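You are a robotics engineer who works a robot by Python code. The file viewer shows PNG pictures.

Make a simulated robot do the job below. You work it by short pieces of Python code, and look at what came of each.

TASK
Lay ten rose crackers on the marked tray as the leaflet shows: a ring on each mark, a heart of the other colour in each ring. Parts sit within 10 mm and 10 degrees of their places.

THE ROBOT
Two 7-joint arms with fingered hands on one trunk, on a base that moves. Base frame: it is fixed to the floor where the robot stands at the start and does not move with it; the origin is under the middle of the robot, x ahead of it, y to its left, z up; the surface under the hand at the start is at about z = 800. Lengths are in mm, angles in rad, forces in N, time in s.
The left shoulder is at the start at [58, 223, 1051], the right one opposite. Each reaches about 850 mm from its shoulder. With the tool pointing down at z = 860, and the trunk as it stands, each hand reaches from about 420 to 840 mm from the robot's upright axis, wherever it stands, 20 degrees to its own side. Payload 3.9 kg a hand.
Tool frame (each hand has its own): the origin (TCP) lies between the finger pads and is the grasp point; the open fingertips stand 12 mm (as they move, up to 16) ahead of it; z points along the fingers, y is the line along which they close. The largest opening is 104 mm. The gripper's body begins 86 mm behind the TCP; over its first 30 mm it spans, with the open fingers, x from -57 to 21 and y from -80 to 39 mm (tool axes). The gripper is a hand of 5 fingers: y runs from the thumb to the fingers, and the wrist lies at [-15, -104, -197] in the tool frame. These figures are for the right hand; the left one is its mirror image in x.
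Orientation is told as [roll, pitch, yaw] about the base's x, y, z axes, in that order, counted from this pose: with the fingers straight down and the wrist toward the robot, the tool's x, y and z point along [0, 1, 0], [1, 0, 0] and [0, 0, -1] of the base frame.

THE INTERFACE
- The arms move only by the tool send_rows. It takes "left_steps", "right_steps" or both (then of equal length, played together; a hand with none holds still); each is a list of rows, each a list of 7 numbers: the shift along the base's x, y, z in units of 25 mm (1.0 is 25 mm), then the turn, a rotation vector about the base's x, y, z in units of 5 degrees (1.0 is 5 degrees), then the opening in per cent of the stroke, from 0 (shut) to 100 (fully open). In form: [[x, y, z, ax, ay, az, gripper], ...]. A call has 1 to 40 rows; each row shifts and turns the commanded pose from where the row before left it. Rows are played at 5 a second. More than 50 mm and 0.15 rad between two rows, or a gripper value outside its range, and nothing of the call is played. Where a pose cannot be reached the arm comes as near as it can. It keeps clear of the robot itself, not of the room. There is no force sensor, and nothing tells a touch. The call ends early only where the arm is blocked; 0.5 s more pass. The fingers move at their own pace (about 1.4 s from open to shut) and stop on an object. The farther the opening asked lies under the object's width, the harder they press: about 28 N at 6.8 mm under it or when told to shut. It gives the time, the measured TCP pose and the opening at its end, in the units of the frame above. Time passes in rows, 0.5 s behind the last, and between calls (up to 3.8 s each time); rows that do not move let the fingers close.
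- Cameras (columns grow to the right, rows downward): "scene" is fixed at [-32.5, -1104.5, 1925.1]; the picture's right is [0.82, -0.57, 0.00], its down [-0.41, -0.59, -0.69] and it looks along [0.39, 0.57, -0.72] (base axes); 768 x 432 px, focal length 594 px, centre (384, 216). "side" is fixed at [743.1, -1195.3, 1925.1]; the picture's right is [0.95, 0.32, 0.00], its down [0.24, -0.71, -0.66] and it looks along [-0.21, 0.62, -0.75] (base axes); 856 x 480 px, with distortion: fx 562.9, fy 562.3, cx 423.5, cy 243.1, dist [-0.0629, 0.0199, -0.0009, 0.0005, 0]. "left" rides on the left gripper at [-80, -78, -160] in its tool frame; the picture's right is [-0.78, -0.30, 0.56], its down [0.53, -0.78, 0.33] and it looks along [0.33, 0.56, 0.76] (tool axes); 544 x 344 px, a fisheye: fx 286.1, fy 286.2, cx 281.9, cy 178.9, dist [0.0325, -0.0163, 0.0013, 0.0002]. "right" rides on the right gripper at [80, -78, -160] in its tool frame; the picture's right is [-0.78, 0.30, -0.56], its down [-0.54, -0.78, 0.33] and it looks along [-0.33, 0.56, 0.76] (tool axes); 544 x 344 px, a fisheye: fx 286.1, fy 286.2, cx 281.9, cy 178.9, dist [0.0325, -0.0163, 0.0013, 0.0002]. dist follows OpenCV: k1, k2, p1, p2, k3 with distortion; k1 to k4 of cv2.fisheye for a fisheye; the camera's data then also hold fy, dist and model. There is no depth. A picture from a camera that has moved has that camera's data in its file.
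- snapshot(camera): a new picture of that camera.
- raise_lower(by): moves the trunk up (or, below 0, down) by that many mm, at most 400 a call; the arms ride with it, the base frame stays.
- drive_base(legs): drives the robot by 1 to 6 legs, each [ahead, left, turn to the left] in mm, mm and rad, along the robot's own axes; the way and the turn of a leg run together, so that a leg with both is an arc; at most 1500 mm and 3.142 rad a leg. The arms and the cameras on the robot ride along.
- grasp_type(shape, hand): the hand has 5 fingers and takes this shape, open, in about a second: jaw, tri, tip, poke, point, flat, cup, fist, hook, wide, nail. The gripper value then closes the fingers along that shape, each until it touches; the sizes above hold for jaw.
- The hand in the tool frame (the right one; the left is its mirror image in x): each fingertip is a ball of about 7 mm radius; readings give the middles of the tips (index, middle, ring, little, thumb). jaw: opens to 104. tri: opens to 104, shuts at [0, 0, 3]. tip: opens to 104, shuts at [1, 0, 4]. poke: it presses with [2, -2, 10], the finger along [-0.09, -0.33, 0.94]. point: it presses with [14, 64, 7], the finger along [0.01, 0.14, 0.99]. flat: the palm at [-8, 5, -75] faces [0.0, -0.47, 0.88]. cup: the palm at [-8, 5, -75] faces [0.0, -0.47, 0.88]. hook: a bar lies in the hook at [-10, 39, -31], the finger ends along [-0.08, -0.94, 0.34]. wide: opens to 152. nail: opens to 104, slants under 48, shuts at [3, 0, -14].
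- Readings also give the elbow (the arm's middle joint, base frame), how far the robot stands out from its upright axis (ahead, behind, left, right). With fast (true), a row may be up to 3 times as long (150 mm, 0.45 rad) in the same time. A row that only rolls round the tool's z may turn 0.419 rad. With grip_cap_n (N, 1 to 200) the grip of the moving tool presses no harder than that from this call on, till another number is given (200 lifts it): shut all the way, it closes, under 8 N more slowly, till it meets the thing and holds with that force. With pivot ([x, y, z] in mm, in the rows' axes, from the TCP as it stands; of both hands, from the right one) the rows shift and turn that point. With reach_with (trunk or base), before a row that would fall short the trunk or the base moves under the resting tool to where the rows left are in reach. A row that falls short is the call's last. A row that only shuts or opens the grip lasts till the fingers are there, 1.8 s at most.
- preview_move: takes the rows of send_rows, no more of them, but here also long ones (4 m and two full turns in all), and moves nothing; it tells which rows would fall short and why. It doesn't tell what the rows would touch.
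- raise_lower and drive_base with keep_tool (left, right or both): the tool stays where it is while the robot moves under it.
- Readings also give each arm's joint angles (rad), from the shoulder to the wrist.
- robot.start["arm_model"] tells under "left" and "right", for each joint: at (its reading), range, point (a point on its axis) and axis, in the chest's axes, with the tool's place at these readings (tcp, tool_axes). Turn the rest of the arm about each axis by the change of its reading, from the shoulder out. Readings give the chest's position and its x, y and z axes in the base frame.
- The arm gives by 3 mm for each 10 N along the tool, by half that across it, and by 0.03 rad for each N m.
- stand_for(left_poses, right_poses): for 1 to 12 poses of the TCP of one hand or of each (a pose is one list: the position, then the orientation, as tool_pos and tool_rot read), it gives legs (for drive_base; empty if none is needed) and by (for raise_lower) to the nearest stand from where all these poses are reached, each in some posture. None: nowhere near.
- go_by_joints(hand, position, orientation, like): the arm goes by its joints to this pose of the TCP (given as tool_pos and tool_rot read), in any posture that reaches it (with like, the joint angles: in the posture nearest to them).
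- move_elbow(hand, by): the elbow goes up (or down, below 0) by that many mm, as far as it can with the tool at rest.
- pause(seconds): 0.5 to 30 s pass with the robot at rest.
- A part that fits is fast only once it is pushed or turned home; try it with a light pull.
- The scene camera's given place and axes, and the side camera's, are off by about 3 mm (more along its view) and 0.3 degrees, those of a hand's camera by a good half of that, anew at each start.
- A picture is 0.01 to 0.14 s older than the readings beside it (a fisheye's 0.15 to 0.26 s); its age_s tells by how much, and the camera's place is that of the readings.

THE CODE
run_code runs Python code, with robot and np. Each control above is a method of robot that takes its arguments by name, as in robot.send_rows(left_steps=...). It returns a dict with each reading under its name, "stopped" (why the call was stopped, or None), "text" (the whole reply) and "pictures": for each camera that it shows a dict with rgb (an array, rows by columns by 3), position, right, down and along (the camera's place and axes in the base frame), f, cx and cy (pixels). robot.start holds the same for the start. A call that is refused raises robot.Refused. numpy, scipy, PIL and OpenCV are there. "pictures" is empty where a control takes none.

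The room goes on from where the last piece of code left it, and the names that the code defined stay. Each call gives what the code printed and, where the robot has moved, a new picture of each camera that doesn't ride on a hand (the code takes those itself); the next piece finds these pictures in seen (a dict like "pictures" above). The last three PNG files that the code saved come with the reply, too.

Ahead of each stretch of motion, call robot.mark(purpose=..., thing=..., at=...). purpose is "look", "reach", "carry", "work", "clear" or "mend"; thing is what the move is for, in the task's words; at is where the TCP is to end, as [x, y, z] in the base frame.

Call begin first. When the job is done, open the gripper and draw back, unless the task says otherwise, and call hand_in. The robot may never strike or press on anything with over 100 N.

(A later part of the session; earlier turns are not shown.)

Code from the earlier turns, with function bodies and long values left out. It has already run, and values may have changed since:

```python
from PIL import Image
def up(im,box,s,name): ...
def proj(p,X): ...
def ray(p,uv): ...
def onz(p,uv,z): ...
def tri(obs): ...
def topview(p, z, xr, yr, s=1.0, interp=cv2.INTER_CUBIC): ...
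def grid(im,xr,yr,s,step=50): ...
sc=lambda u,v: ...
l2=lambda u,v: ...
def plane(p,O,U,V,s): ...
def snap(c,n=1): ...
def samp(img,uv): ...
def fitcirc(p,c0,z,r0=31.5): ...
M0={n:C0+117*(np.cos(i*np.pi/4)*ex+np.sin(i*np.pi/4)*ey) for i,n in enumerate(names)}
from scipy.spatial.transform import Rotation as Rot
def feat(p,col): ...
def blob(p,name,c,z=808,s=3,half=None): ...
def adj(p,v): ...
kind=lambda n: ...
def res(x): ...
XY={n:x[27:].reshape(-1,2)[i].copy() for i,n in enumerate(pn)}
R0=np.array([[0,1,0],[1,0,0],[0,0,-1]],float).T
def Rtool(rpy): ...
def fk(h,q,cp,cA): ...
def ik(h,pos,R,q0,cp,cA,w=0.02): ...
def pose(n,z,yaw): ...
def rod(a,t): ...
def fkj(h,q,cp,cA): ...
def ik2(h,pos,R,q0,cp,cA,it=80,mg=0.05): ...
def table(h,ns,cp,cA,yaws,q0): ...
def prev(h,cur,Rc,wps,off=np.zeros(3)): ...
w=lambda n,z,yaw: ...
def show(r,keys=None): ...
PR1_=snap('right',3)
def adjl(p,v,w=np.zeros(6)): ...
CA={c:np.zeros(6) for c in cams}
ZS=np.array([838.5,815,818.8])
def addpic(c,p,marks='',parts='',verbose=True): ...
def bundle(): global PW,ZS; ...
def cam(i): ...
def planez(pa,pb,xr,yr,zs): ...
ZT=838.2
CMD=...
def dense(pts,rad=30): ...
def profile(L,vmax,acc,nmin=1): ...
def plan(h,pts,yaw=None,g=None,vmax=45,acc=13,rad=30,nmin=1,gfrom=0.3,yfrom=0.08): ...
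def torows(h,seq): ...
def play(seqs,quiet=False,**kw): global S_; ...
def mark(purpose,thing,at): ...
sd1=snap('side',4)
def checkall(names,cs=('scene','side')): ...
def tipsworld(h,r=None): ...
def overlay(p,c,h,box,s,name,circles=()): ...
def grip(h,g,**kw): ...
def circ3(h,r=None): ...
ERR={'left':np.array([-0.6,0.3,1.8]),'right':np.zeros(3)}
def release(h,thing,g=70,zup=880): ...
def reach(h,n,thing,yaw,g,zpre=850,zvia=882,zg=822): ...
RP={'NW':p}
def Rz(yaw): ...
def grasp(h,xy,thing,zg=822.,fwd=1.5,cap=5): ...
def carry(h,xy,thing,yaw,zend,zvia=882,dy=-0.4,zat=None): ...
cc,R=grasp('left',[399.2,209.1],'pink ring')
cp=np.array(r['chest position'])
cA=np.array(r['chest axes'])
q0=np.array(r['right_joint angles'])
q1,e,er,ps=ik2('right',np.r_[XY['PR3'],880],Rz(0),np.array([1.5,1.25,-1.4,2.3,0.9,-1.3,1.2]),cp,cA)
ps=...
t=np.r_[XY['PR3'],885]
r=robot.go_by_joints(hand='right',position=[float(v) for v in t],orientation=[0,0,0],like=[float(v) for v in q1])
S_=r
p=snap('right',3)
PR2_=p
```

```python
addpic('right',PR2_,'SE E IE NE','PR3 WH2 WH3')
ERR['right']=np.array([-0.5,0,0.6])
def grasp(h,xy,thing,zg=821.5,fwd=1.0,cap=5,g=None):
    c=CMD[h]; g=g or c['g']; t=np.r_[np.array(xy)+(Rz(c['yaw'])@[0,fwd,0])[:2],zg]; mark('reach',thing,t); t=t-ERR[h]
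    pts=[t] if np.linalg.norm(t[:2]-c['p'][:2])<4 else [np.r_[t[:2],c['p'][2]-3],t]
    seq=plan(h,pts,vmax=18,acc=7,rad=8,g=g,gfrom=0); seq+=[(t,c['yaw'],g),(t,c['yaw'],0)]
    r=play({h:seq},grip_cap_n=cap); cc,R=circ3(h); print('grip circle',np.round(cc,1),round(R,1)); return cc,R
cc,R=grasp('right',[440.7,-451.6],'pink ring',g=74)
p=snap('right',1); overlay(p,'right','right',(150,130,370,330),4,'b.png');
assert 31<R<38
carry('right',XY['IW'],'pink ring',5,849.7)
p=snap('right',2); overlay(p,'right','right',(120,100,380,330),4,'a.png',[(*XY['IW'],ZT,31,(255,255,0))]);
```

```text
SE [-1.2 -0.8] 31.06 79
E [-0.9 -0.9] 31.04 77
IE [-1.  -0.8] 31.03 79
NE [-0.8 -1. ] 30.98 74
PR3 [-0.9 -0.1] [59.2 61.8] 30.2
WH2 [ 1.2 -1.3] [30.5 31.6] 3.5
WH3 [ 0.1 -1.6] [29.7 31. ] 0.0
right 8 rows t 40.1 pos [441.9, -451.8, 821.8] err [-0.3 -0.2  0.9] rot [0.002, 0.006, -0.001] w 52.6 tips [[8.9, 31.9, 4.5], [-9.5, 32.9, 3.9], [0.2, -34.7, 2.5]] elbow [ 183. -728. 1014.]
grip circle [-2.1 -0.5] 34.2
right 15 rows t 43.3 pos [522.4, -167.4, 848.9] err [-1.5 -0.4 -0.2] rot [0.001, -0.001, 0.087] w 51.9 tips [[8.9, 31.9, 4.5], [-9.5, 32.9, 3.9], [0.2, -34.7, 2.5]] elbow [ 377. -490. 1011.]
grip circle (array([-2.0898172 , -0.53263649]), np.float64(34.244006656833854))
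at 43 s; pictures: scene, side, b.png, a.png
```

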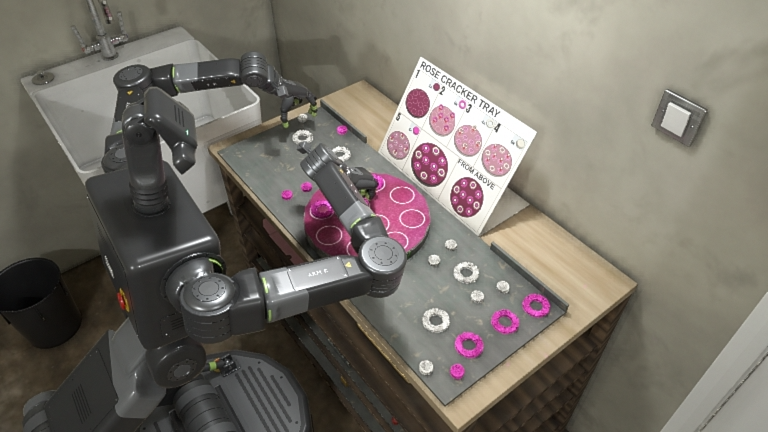

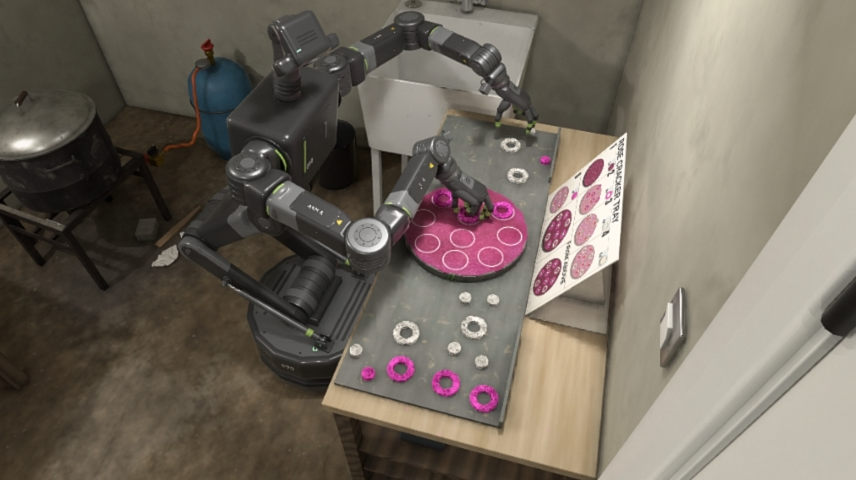

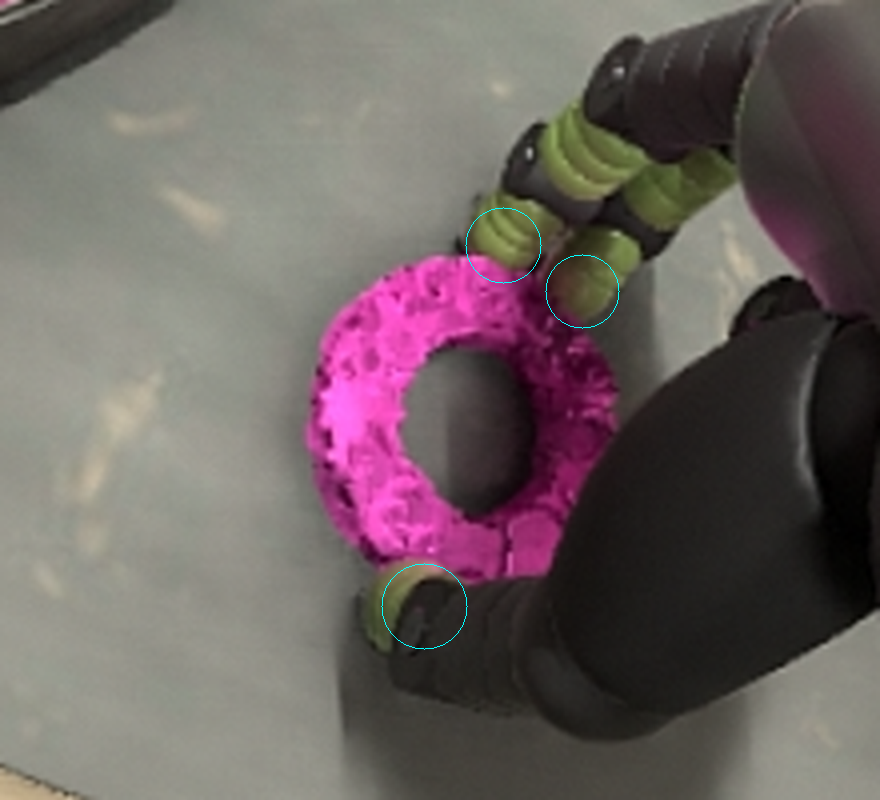

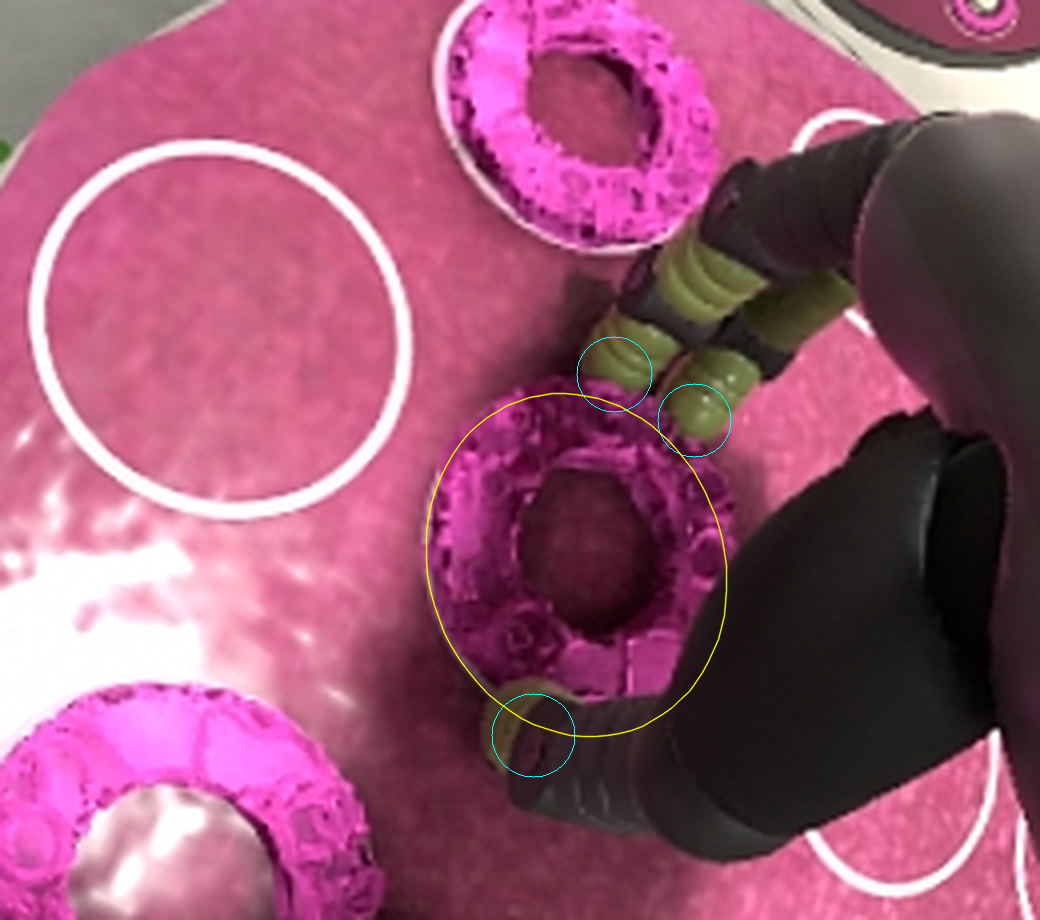

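```python
def circ3(h,r=None):
    T=np.array((r or S_)[h+'_fingertips'])[[0,1,4]][:,:2]
    a=abs(T[0,0]-T[1,0])/2; yf=T[:2,1].mean(); yt=T[2,1]
    y0=(yf**2+a*a-yt**2)/(2*(yf-yt)); return np.array([(T[:2,0].mean()+T[2,0])/2,y0]),y0-yt
release('right','pink ring')
p=snap('right',2); RP['IW']=p
reach('right','PR4','pink ring',-10,74)
p=snap('right',2); b=blob(adjl(p,CA['right']),'PR4',XY['PR4'],815.3); print(b,XY['PR4'])
overlay(p,'right','right',(120,100,380,330),4,'a.png',[(*XY['PR4'],815,30,(255,255,0))]);
xr=(600,800); yr=(-780,-430)
Image.fromarray(np.vstack([grid(topview(adjl(PR1_,CA['right']),810,xr,yr,3),xr,yr,3,20),grid(topview(adjl(sd1,CA['side']),810,xr,yr,3),xr,yr,3,20)])).save('b.png')
```

```text
right 5 rows t 45.5 pos [525.0, -166.9, 879.5] err [ 1.1  0.1 -0.5] rot [0.001, 0.0, 0.087] w 71.3 tips [[8.7, 43.1, 4.5], [-9.0, 43.4, 3.4], [-0.5, -44.3, 2.5]] elbow [ 378. -488. 1028.]
right 15 rows t 49.7 pos [502.1, -639.8, 850.9] err [0.3 1.9 1.5] rot [0.001, 0.0, -0.175] w 74.7 tips [[9.4, 44.9, 3.3], [-8.8, 45.7, 3.9], [-0.3, -46.2, 3.2]] elbow [ 115. -751. 1040.]
(array([ 502.73084697, -640.86246143]), array([60.00133132, 63.14525969]), np.float64(29.068997996535238)) [ 501.29630981 -641.71461237]
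at 50 s; pictures: scene, side, a.png, b.png
```

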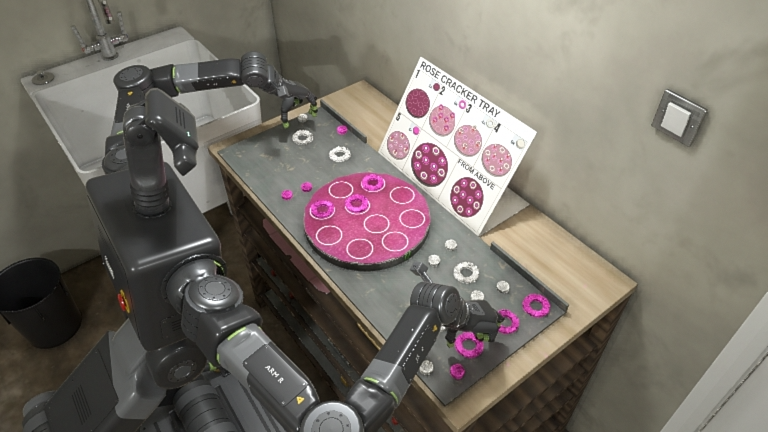

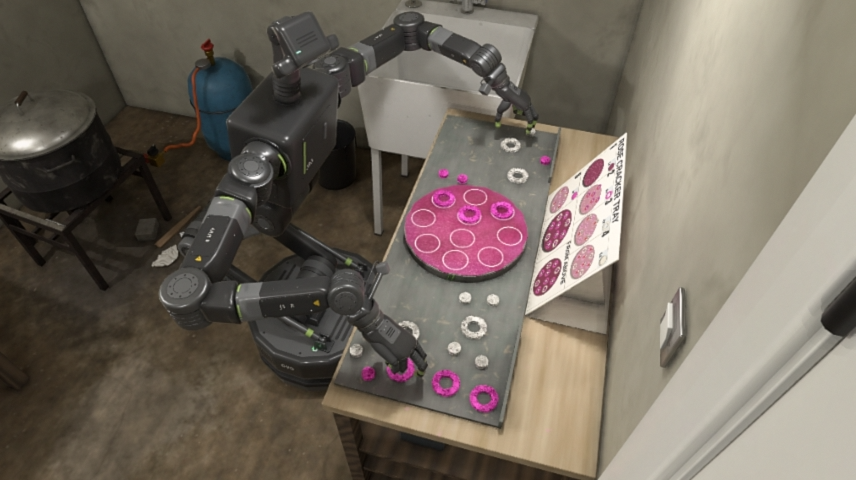

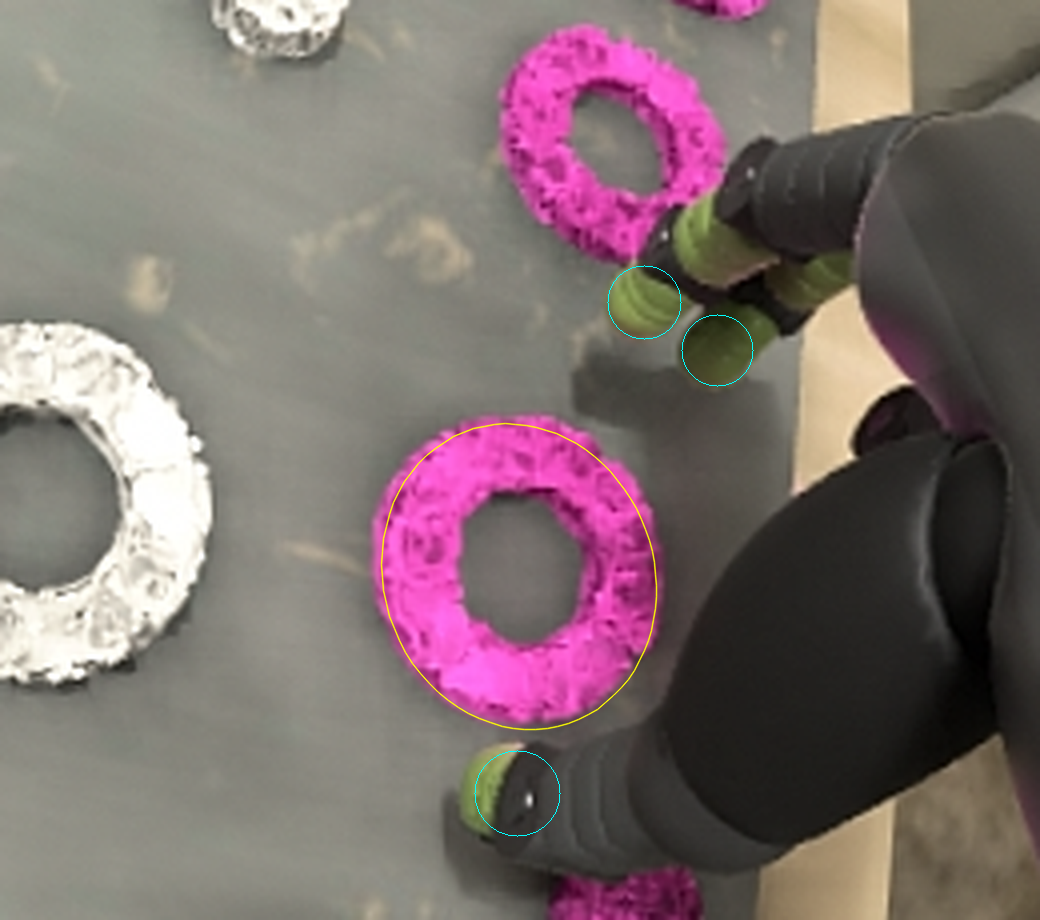

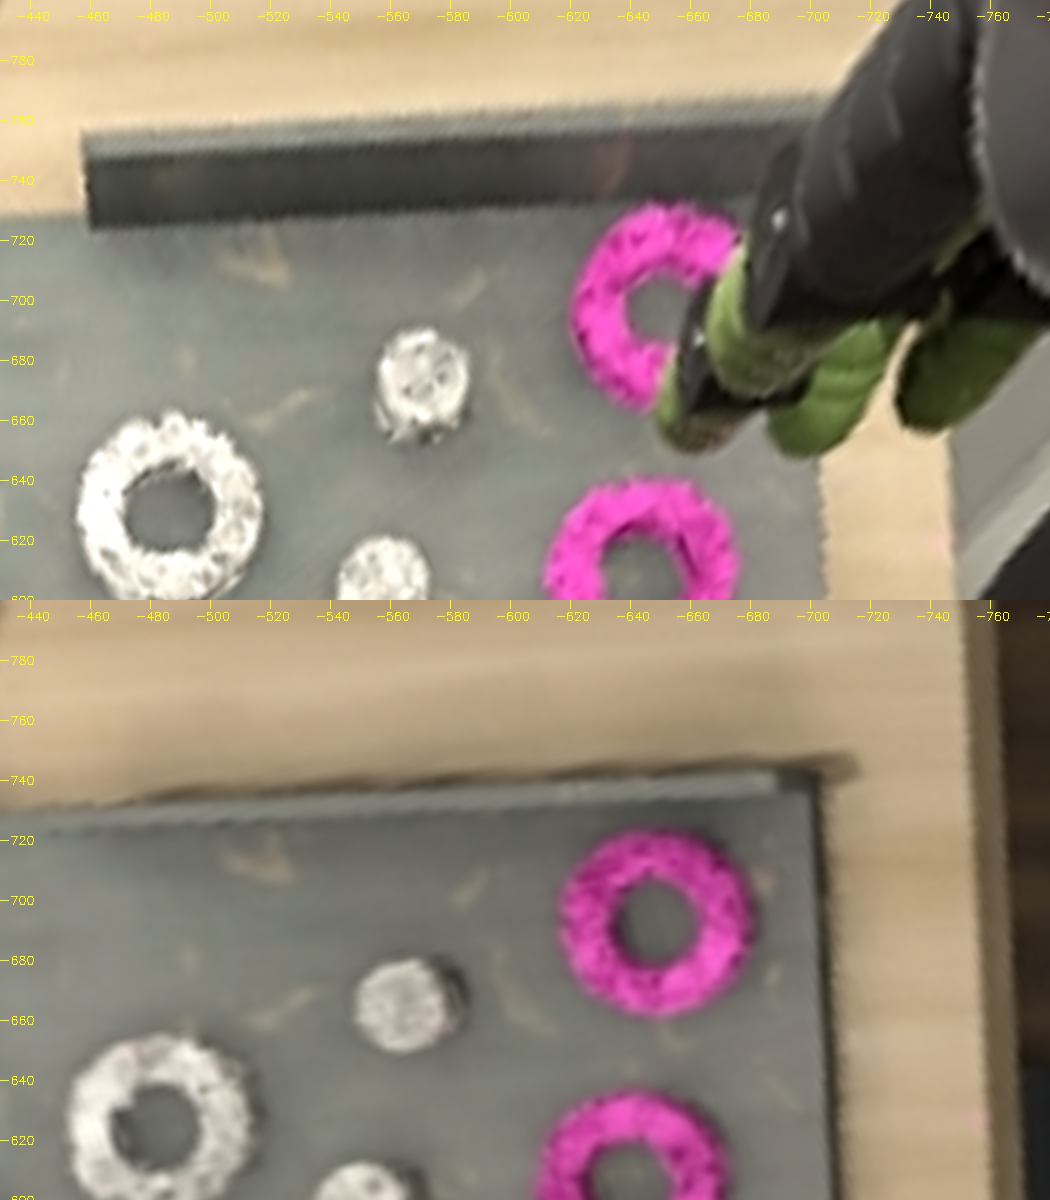

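```python
ERR['right']=np.array([-0.3,0.2,0.5])
def look(h,n,name='a.png',tol=4):
    p=snap(h,2); b=blob(adjl(p,CA[h]),n,XY[n],ZS[kind(n)]); d=b[0]-XY[n]
    print(n,'seen',np.round(b[0],1),'d',np.round(d,1),np.round(b[1],1))
    box=(120,100,380,330) if h=='right' else (180,100,440,330)
    overlay(p,h,h,box,3,name,[(*XY[n],ZS[kind(n)],30 if n[1]=='R' else 14.5,(255,255,0))])
    assert np.linalg.norm(d)<tol,'part not where expected'
    return XY[n]+0.5*d
def ringto(h,xy,m,thing,yaw,**kw):
    cc,R=grasp(h,xy,thing,**kw); assert 31<R<38,'no ring'
    carry(h,XY[m],thing,yaw,849.7); cc,R=circ3(h); assert 31<R<38,'lost'
    release(h,thing); p=snap(h,2); RP[m]=p
    box=(120,100,380,330) if h=='right' else (180,100,440,330)
    overlay(p,h,None,box,3,'b.png',[(*XY[m],ZT,31,(255,255,0))])
ringto('right',[502,-641.3],'SE','pink ring',5)
reach('right','PR5','pink ring',-45,74)
xy=look('right','PR5')
print(prev('right',CMD['right']['p'],Rz(-45),[w('PR5',822,-45),w('IE',850,0),w('PR6',880,-68),w('PR6',820,-68),w('NE',850,-10)]))
```

```text
right 6 rows t 52.6 pos [503.9, -641.9, 821.4] err [ 0.6 -0.2  0.4] rot [0.001, 0.0, -0.175] w 52.4 tips [[8.4, 32.5, 3.7], [-8.9, 33.6, 3.8], [-0.3, -34.4, 2.9]] elbow [ 115. -750. 1036.]
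grip circle [-0.3 -0.1] 34.3
right 16 rows t 56.3 pos [449.4, -295.4, 849.7] err [1.5 0.8 0.5] rot [-0.003, -0.002, 0.089] w 51.2 tips [[8.4, 32.5, 3.7], [-8.9, 33.6, 3.8], [-0.3, -34.4, 2.9]] elbow [ 316. -622. 1003.]
grip circle (array([-0.275     , -0.12034841]), np.float64(34.27965159377316))
right 5 rows t 59.1 pos [448.1, -296.3, 879.7] err [ 0.2 -0.1 -0.3] rot [-0.003, 0.0, 0.089] w 71.7 tips [[8.1, 44.5, 3.9], [-8.4, 44.2, 3.9], [-0.2, -45.1, 3.5]] elbow [ 318. -620. 1024.]
right 13 rows t 62.9 pos [607.4, -642.8, 851.0] err [ 1.7 -0.2  1.5] rot [0.002, -0.001, -0.785] w 74.5 tips [[8.2, 44.6, 4.4], [-8.6, 45.9, 4.5], [0.3, -46.9, 2.6]] elbow [ 241. -697. 1022.]
PR5 seen [ 609.5 -640.8] d [4.1 1.6] [57.9 64. ]
Traceback (most recent call last):
  File "code26", line 18, in <module>
    xy=look('right','PR5')
  File "code26", line 8, in look
    assert np.linalg.norm(d)<tol,'part not where expected'
           ^^^^^^^^^^^^^^^^^^^^^
AssertionError: part not where expected
at 63 s; pictures: scene, side, b.png, a.png
```

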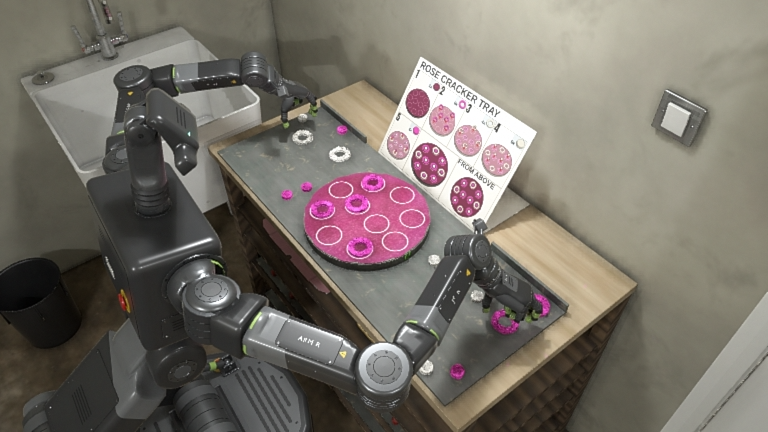

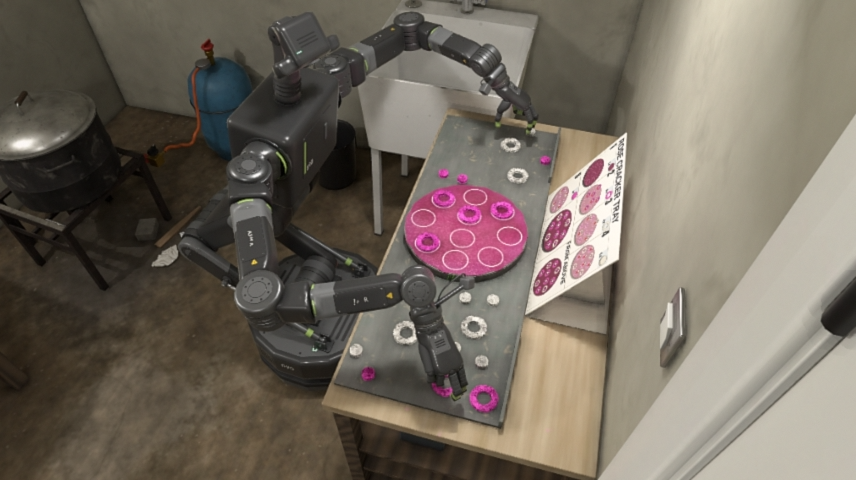

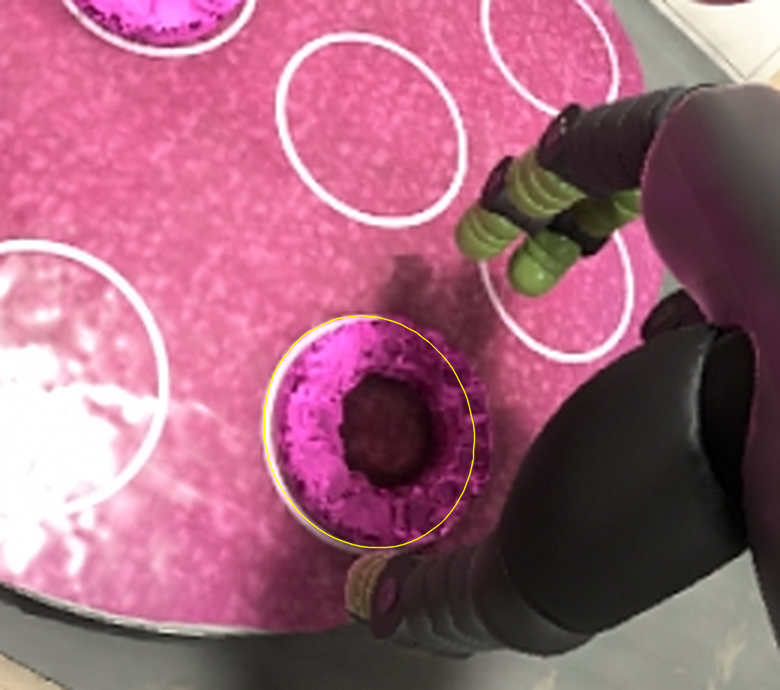

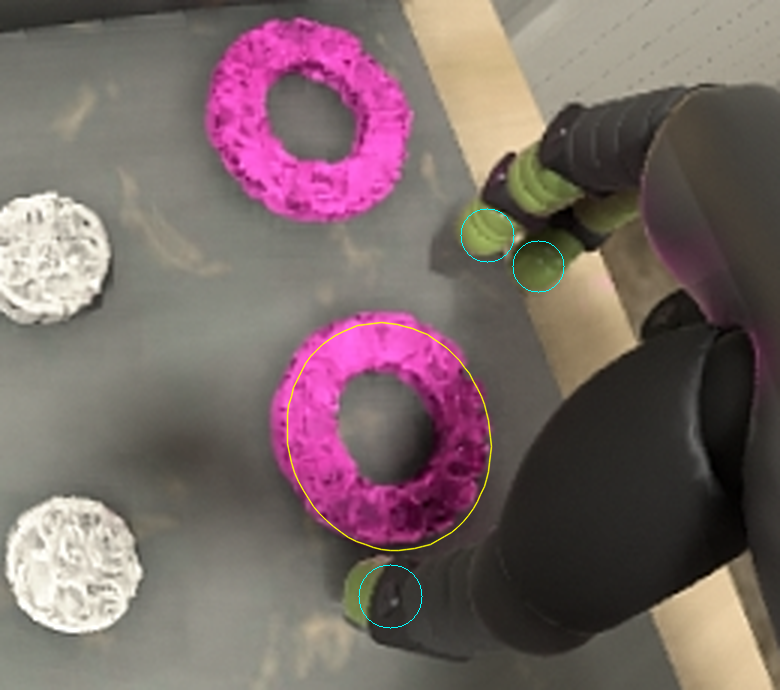

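```python
def feat(p,col):
    im=p['rgb'].astype(float)
    if col=='P': return np.clip(((im[...,0]+im[...,2])/2-im[...,1])/(im.max(-1)+25),-1,0.42)*200
    return im.min(-1)
def look(h,n,name='a.png',tol=5):
    p=snap(h,2); b=blob(adjl(p,CA[h]),n,XY[n],ZS[kind(n)])
    rel=b[0]-np.array(S_[h+'_tool_pos'][:2]); xy=CMD[h]['p'][:2]+ERR[h][:2]+rel; d=xy-XY[n]
    print(n,'seen',np.round(b[0],1),'rel',np.round(rel,1),'d',np.round(d,1),np.round(b[1],1))
    box=(120,100,380,330) if h=='right' else (180,100,440,330)
    overlay(p,h,h,box,3,name,[(*b[0],ZS[kind(n)],30 if n[1]=='R' else 14.5,(255,255,0))])
    assert np.linalg.norm(d)<tol,'part not where expected'
    return XY[n]+0.8*d
xy=look('right','PR5')
print(prev('right',CMD['right']['p'],Rz(-45),[w('PR5',822,-45),w('IE',850,0),w('PR6',880,-68),w('PR6',820,-68),w('NE',850,-10)]))
ringto('right',xy,'IE','pink ring',0)
print(prev('right',CMD['right']['p'],Rz(0),[w('PR6',880,-68),w('PR6',820,-68),w('NE',850,-10)]))
```

```text
PR5 seen [ 607.9 -641.2] rel [0.5 1.6] d [0.5 1.6] [62.3 64.7]
every row is in reach
right fingertips at the last pose, as now bent (base frame): [[657.0, -288.0, 846.0], [655.0, -305.0, 846.0], [600.0, -311.0, 905.0], [597.0, -322.0, 912.0], [566.0, -280.0, 847.0]]
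right 6 rows t 65.4 pos [607.4, -643.1, 821.1] err [ 0.6 -1.1  0.1] rot [0.002, -0.001, -0.785] w 53.3 tips [[9.4, 32.7, 4.4], [-8.6, 34.2, 3.7], [0.2, -35.0, 2.8]] elbow [ 239. -695. 1012.]
grip circle [ 0.3 -0.2] 34.8
right 17 rows t 69.0 pos [526.4, -252.4, 850.7] err [-1.4 -0.9  1.5] rot [0.0, -0.001, 0.0] w 51.5 tips [[9.4, 32.7, 4.4], [-9.1, 32.8, 3.6], [0.2, -35.0, 2.8]] elbow [ 353. -563. 1009.]
grip circle (array([ 0.175     , -0.49354244]), np.float64(34.50645756457565))
right 5 rows t 71.3 pos [528.8, -249.5, 880.3] err [1.  2.  0.3] rot [-0.002, 0.001, -0.002] w 74.9 tips [[8.7, 43.2, 4.1], [-9.1, 42.9, 3.5], [0.3, -45.2, 2.5]] elbow [ 354. -557. 1022.]
every row is in reach
right fingertips at the last pose, as now bent (base frame): [[656.0, -287.0, 846.0], [652.0, -304.0, 846.0], [600.0, -311.0, 905.0], [596.0, -323.0, 912.0], [567.0, -280.0, 847.0]]
at 71 s; pictures: scene, side, a.png, b.png
```

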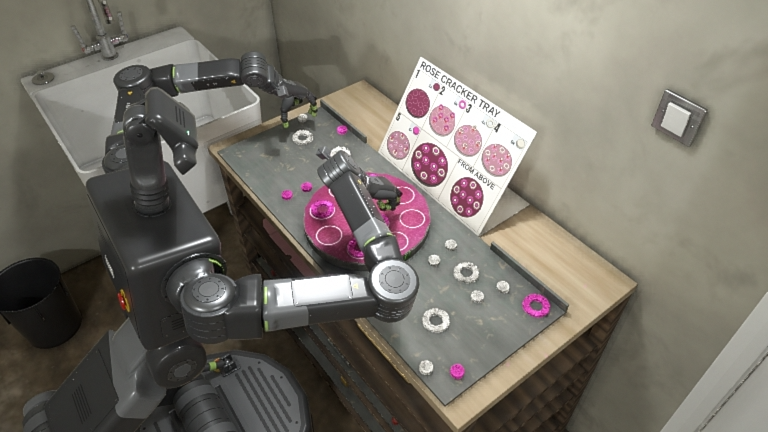

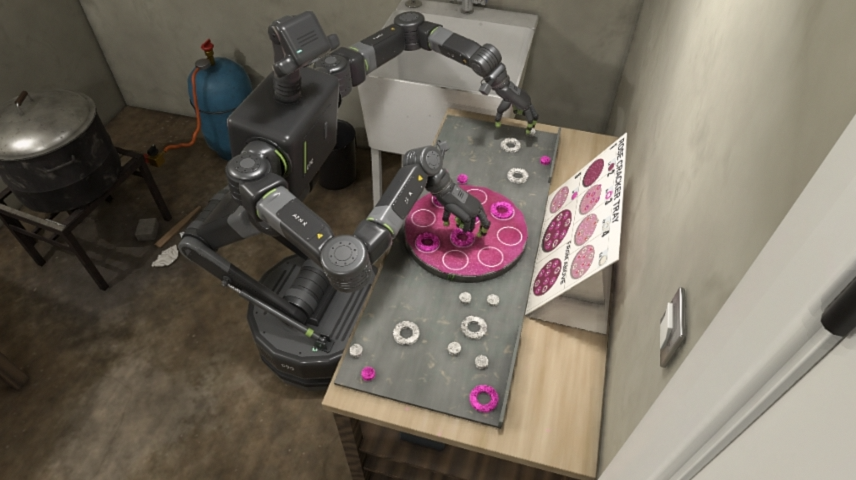

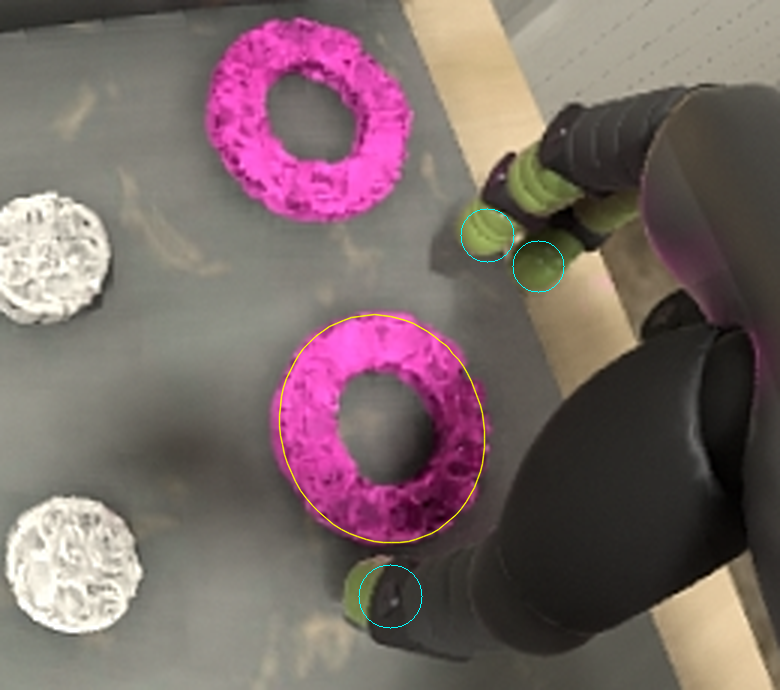

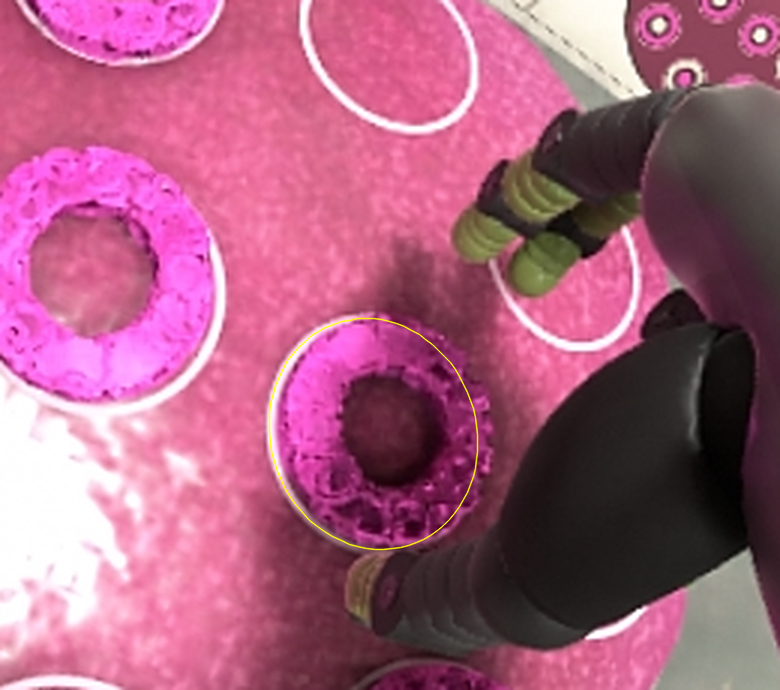

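```python
reach('right','PR6','pink ring',-68,72,zpre=855)
xy=look('right','PR6'); print(np.round(tipsworld('right')))
```

```text
right 14 rows t 74.5 pos [694.7, -652.5, 854.7] err [ 1.9 -1.5  0.2] rot [0.003, 0.001, -1.183] w 75.8 tips [[8.8, 44.1, 4.6], [-8.3, 45.2, 4.0], [0.3, -45.2, 2.5]] elbow [ 341. -593. 1031.]
PR6 seen [ 696.5 -649.6] rel [1.8 2.9] d [1.8 2.9] [60.5 62.9]
[[ 720. -690.  850.]
 [ 704. -697.  851.]
 [ 669. -656.  910.]
 [ 656. -658.  917.]
 [ 678. -611.  852.]]
at 75 s; pictures: scene, side, a.png
```

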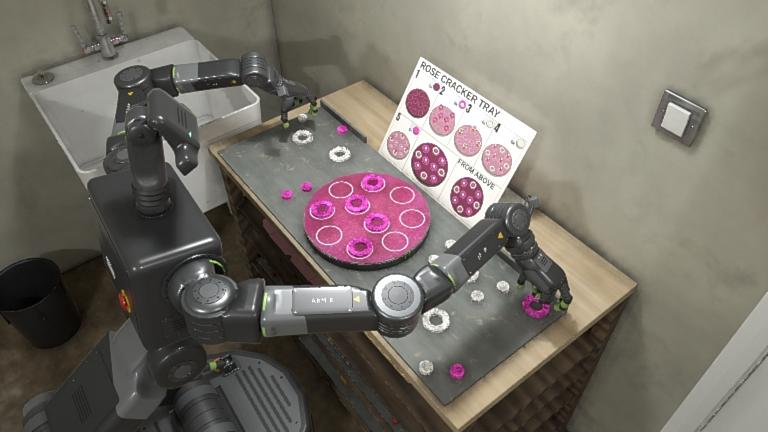

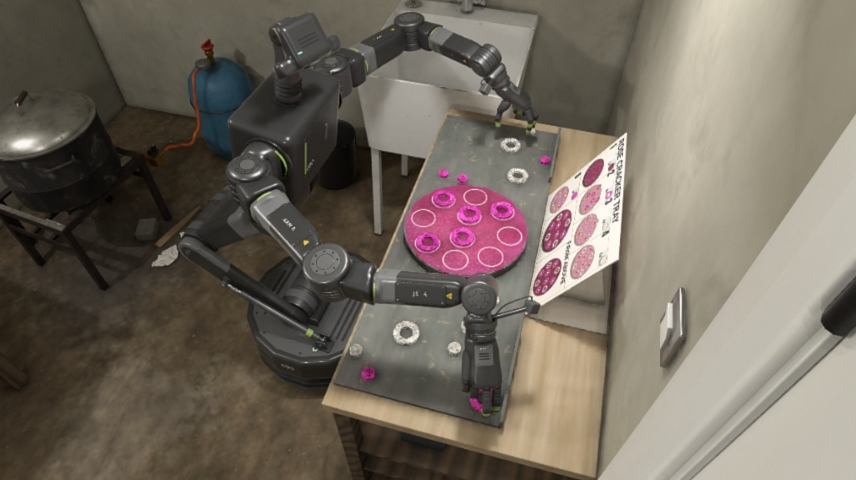

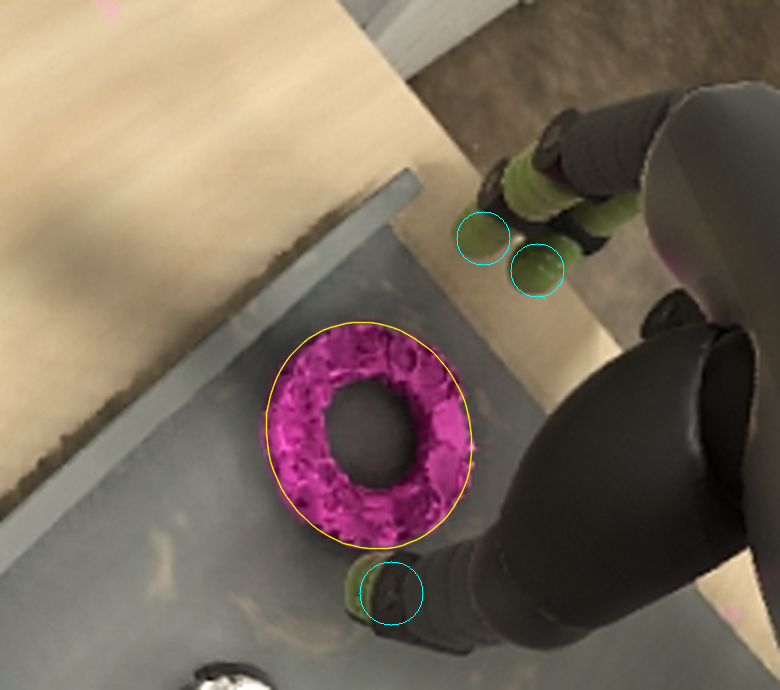

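```python
print(prev('right',CMD['right']['p'],Rz(-68),[(xy[0],xy[1],820,-74),(xy[0],xy[1],882,-74)]))
def grasp(h,xy,thing,zg=821.5,fwd=1.0,cap=5,g=None,yaw=None):
    c=CMD[h]; g=g or c['g']; yaw=c['yaw'] if yaw is None else yaw
    t=np.r_[np.array(xy)+(Rz(yaw)@[0,fwd,0])[:2],zg]; mark('reach',thing,t); t=t-ERR[h]
    pts=[t] if np.linalg.norm(t[:2]-c['p'][:2])<4 else [np.r_[t[:2],c['p'][2]-6],t]
    seq=plan(h,pts,vmax=18,acc=7,rad=8,g=g,gfrom=0)
    seq=[(a,c['yaw']+(yaw-c['yaw'])*min(1,(i+1)/2),gg) for i,(a,b,gg) in enumerate(seq)]
    seq+=[(t,yaw,g),(t,yaw,0)]
    r=play({h:seq},grip_cap_n=cap); cc,R=circ3(h); print('grip circle',np.round(cc,1),round(R,1)); return cc,R
```

```text
every row is in reach
right fingertips at the last pose, as now bent (base frame): [[715.0, -689.0, 878.0], [698.0, -694.0, 878.0], [668.0, -649.0, 937.0], [656.0, -651.0, 944.0], [682.0, -606.0, 879.0]]
at 75 s; pictures: scene, side
```

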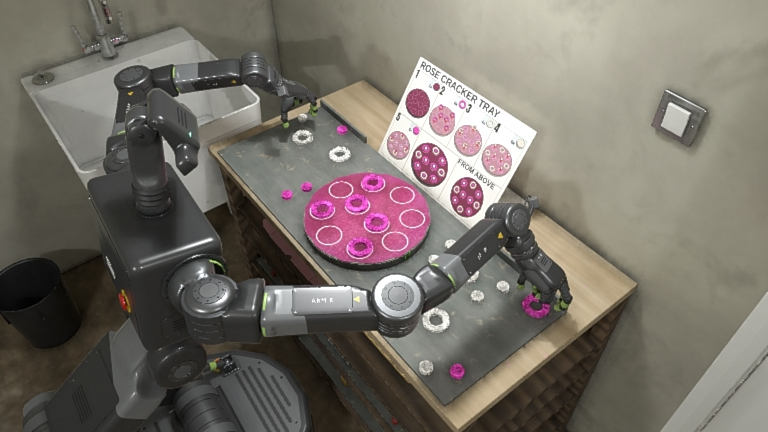

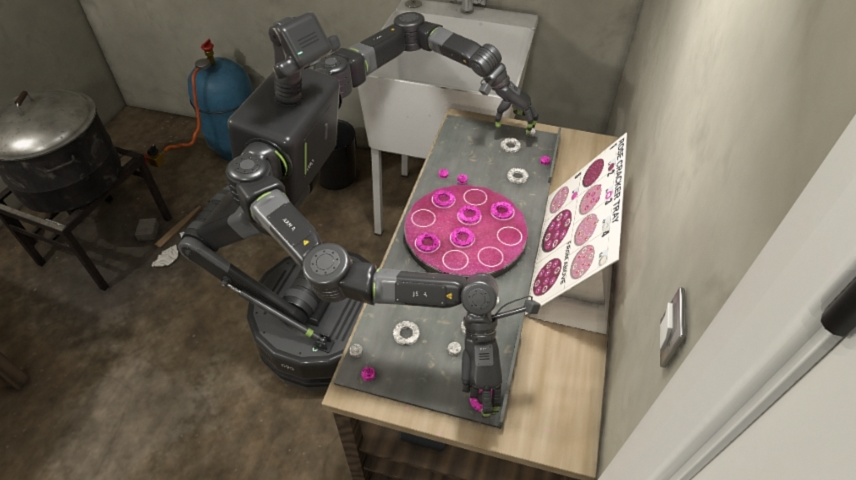

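```python
def plan(h,pts,yaw=None,g=None,vmax=45,acc=13,rad=30,nmin=1,gfrom=0.3,y0=20,y1=20):
    c=CMD[h]; yaw=c['yaw'] if yaw is None else yaw; g=c['g'] if g is None else g
    D,s=dense([c['p']]+list(pts),rad); L=s[-1]; a=min(y0/L,.2); b=1-min(y1/L,.2)
    while True:
        f=profile(L,vmax,acc,nmin)
        fy=np.clip((f-a)/(b-a),0,1); Y=c['yaw']+(yaw-c['yaw'])*fy
        if np.abs(np.diff(np.r_[c['yaw'],Y])).max()<8.2: break
        nmin=len(f)+1
    Pp=np.stack([np.interp(f*L,s,D[:,k]) for k in range(3)],1)
    G=np.where(f>=gfrom,g,c['g'])
    return [(Pp[i],Y[i],G[i]) for i in range(len(f))]
def ringto(h,xy,m,thing,yaw,gyaw=None,**kw):
    cc,R=grasp(h,xy,thing,yaw=gyaw,**kw); assert 31<R<38,'no ring'
    carry(h,XY[m],thing,yaw,849.7); cc,R=circ3(h); assert 31<R<38,'lost'
    release(h,thing); p=snap(h,2); RP[m]=p
    box=(120,100,380,330) if h=='right' else (180,100,440,330)
    overlay(p,h,None,box,3,'b.png',[(*XY[m],ZT,31,(255,255,0))])
ringto('right',xy,'NE','pink ring',-10,gyaw=-73)
def clearance(xy,yaw,half,others):
    T=np.array([[9,half,0],[-9,half,0],[0,-half,0]]); W=xy+(T@Rz(yaw).T)[:,:2]; best=(1e9,'')
    for n in others:
        rad=30 if (n in M0 or n[1]=='R') else 14.5
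        d=(np.linalg.norm(W-XY[n],axis=1)-rad-np.array([8,8,11])).min(); best=min(best,(round(d,1),n))
    return best
for y in [-40,-30,-20,-10,0,10,20]:
    print(y,clearance(XY['WR4'],y,46,'WH2 WH3 WH4 WH5 WR3'.split()),clearance(XY['WR3'],y,46,'WH3 WH4 WH6'.split()),'E',clearance(XY['E'],y,44,'NE SE IE'.split()),'S',clearance(XY['S'],y,44,'SW SE IE IW'.split()),'W',clearance(XY['W'],y,44,'NW SW IW'.split()))
```

```text
right 6 rows t 77.3 pos [696.9, -648.8, 821.3] err [2.4 0.8 0.3] rot [-0.001, 0.001, -1.269] w 53.7 tips [[9.0, 29.9, 3.7], [-8.9, 33.1, 3.0], [0.1, -37.7, 3.2]] elbow [ 349. -579. 1017.]
grip circle [ 0.1 -2.5] 35.2
right 17 rows t 81.0 pos [613.9, -287.8, 850.3] err [-0.3  0.5  1.1] rot [0.005, 0.004, -0.179] w 50.9 tips [[9.2, 28.8, 3.3], [-9.1, 31.1, 4.0], [-0.4, -37.8, 3.6]] elbow [ 361. -549. 1016.]
grip circle (array([-0.175     , -3.30712177]), np.float64(34.49287822878229))
right 5 rows t 83.2 pos [613.5, -288.2, 879.5] err [-0.7  0.1 -0.5] rot [0.003, 0.004, -0.179] w 72.7 tips [[9.0, 43.9, 3.8], [-9.0, 44.2, 4.7], [0.5, -45.7, 2.7]] elbow [ 363. -545. 1027.]
-40 (np.float64(16.2), 'WH3') (np.float64(55.8), 'WH4') E (np.float64(8.9), 'SE') S (np.float64(8.2), 'SE') W (np.float64(7.0), 'NW')
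-30 (np.float64(22.3), 'WH3') (np.float64(51.1), 'WH4') E (np.float64(5.1), 'SE') S (np.float64(12.6), 'SE') W (np.float64(5.9), 'NW')
-20 (np.float64(29.6), 'WH3') (np.float64(48.4), 'WH4') E (np.float64(3.7), 'SE') S (np.float64(18.7), 'SE') W (np.float64(7.6), 'NW')
-10 (np.float64(37.5), 'WH3') (np.float64(47.9), 'WH4') E (np.float64(4.9), 'SE') S (np.float64(25.8), 'SE') W (np.float64(6.0), 'NW')
0 (np.float64(45.5), 'WH3') (np.float64(48.8), 'WH4') E (np.float64(8.4), 'SE') S (np.float64(33.4), 'SE') W (np.float64(6.8), 'NW')
10 (np.float64(39.2), 'WH4') (np.float64(47.8), 'WH4') E (np.float64(6.3), 'NE') S (np.float64(30.2), 'SW') W (np.float64(6.9), 'SW')
20 (np.float64(31.1), 'WH4') (np.float64(49.2), 'WH4') E (np.float64(6.6), 'NE') S (np.float64(22.7), 'SW') W (np.float64(4.2), 'SW')
at 83 s; pictures: scene, side, b.png
```

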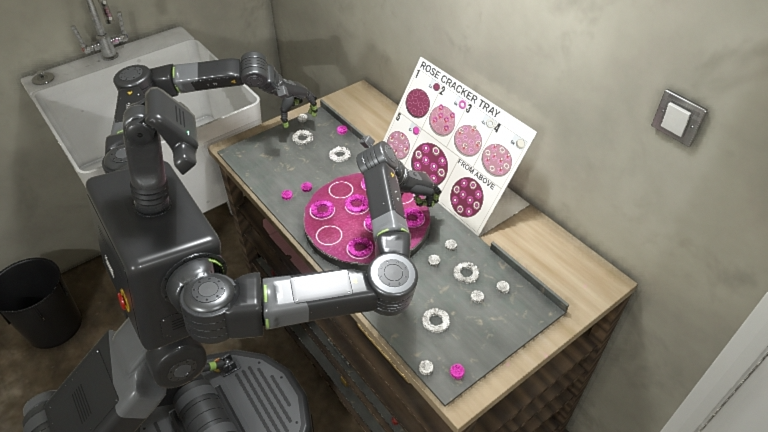

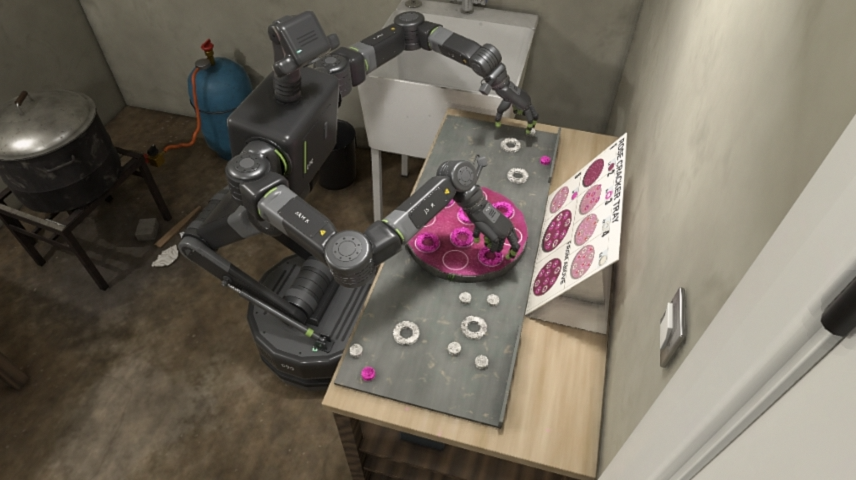

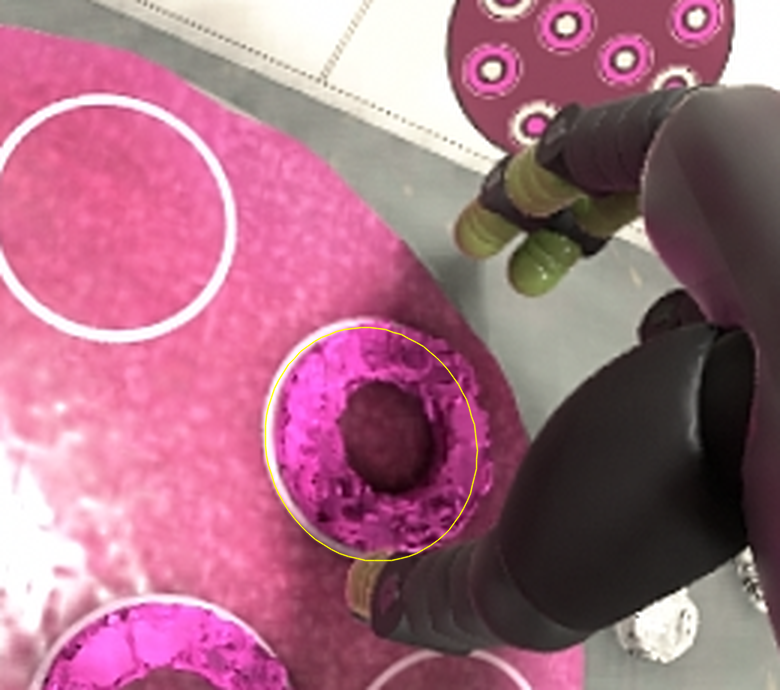

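```python
reach('right','WR4','white ring',-5,74)
xy=look('right','WR4',tol=9)
```

```text
right 8 rows t 85.3 pos [626.4, -485.4, 848.6] err [ 0.9  0.6 -0.9] rot [-0.002, 0.008, -0.084] w 76.3 tips [[9.3, 45.3, 3.7], [-8.8, 46.0, 2.9], [0.3, -45.7, 3.8]] elbow [ 274. -664. 1015.]
WR4 seen [ 626.5 -463.8] rel [ 0.1 21.6] d [ 0.1 21.6] [ 60.1 104.4]
Traceback (most recent call last):
  File "code31", line 3, in <module>
    xy=look('right','WR4',tol=9)
  File "code27", line 12, in look
    assert np.linalg.norm(d)<tol,'part not where expected'
           ^^^^^^^^^^^^^^^^^^^^^
AssertionError: part not where expected
at 85 s; pictures: scene, side, a.png
```

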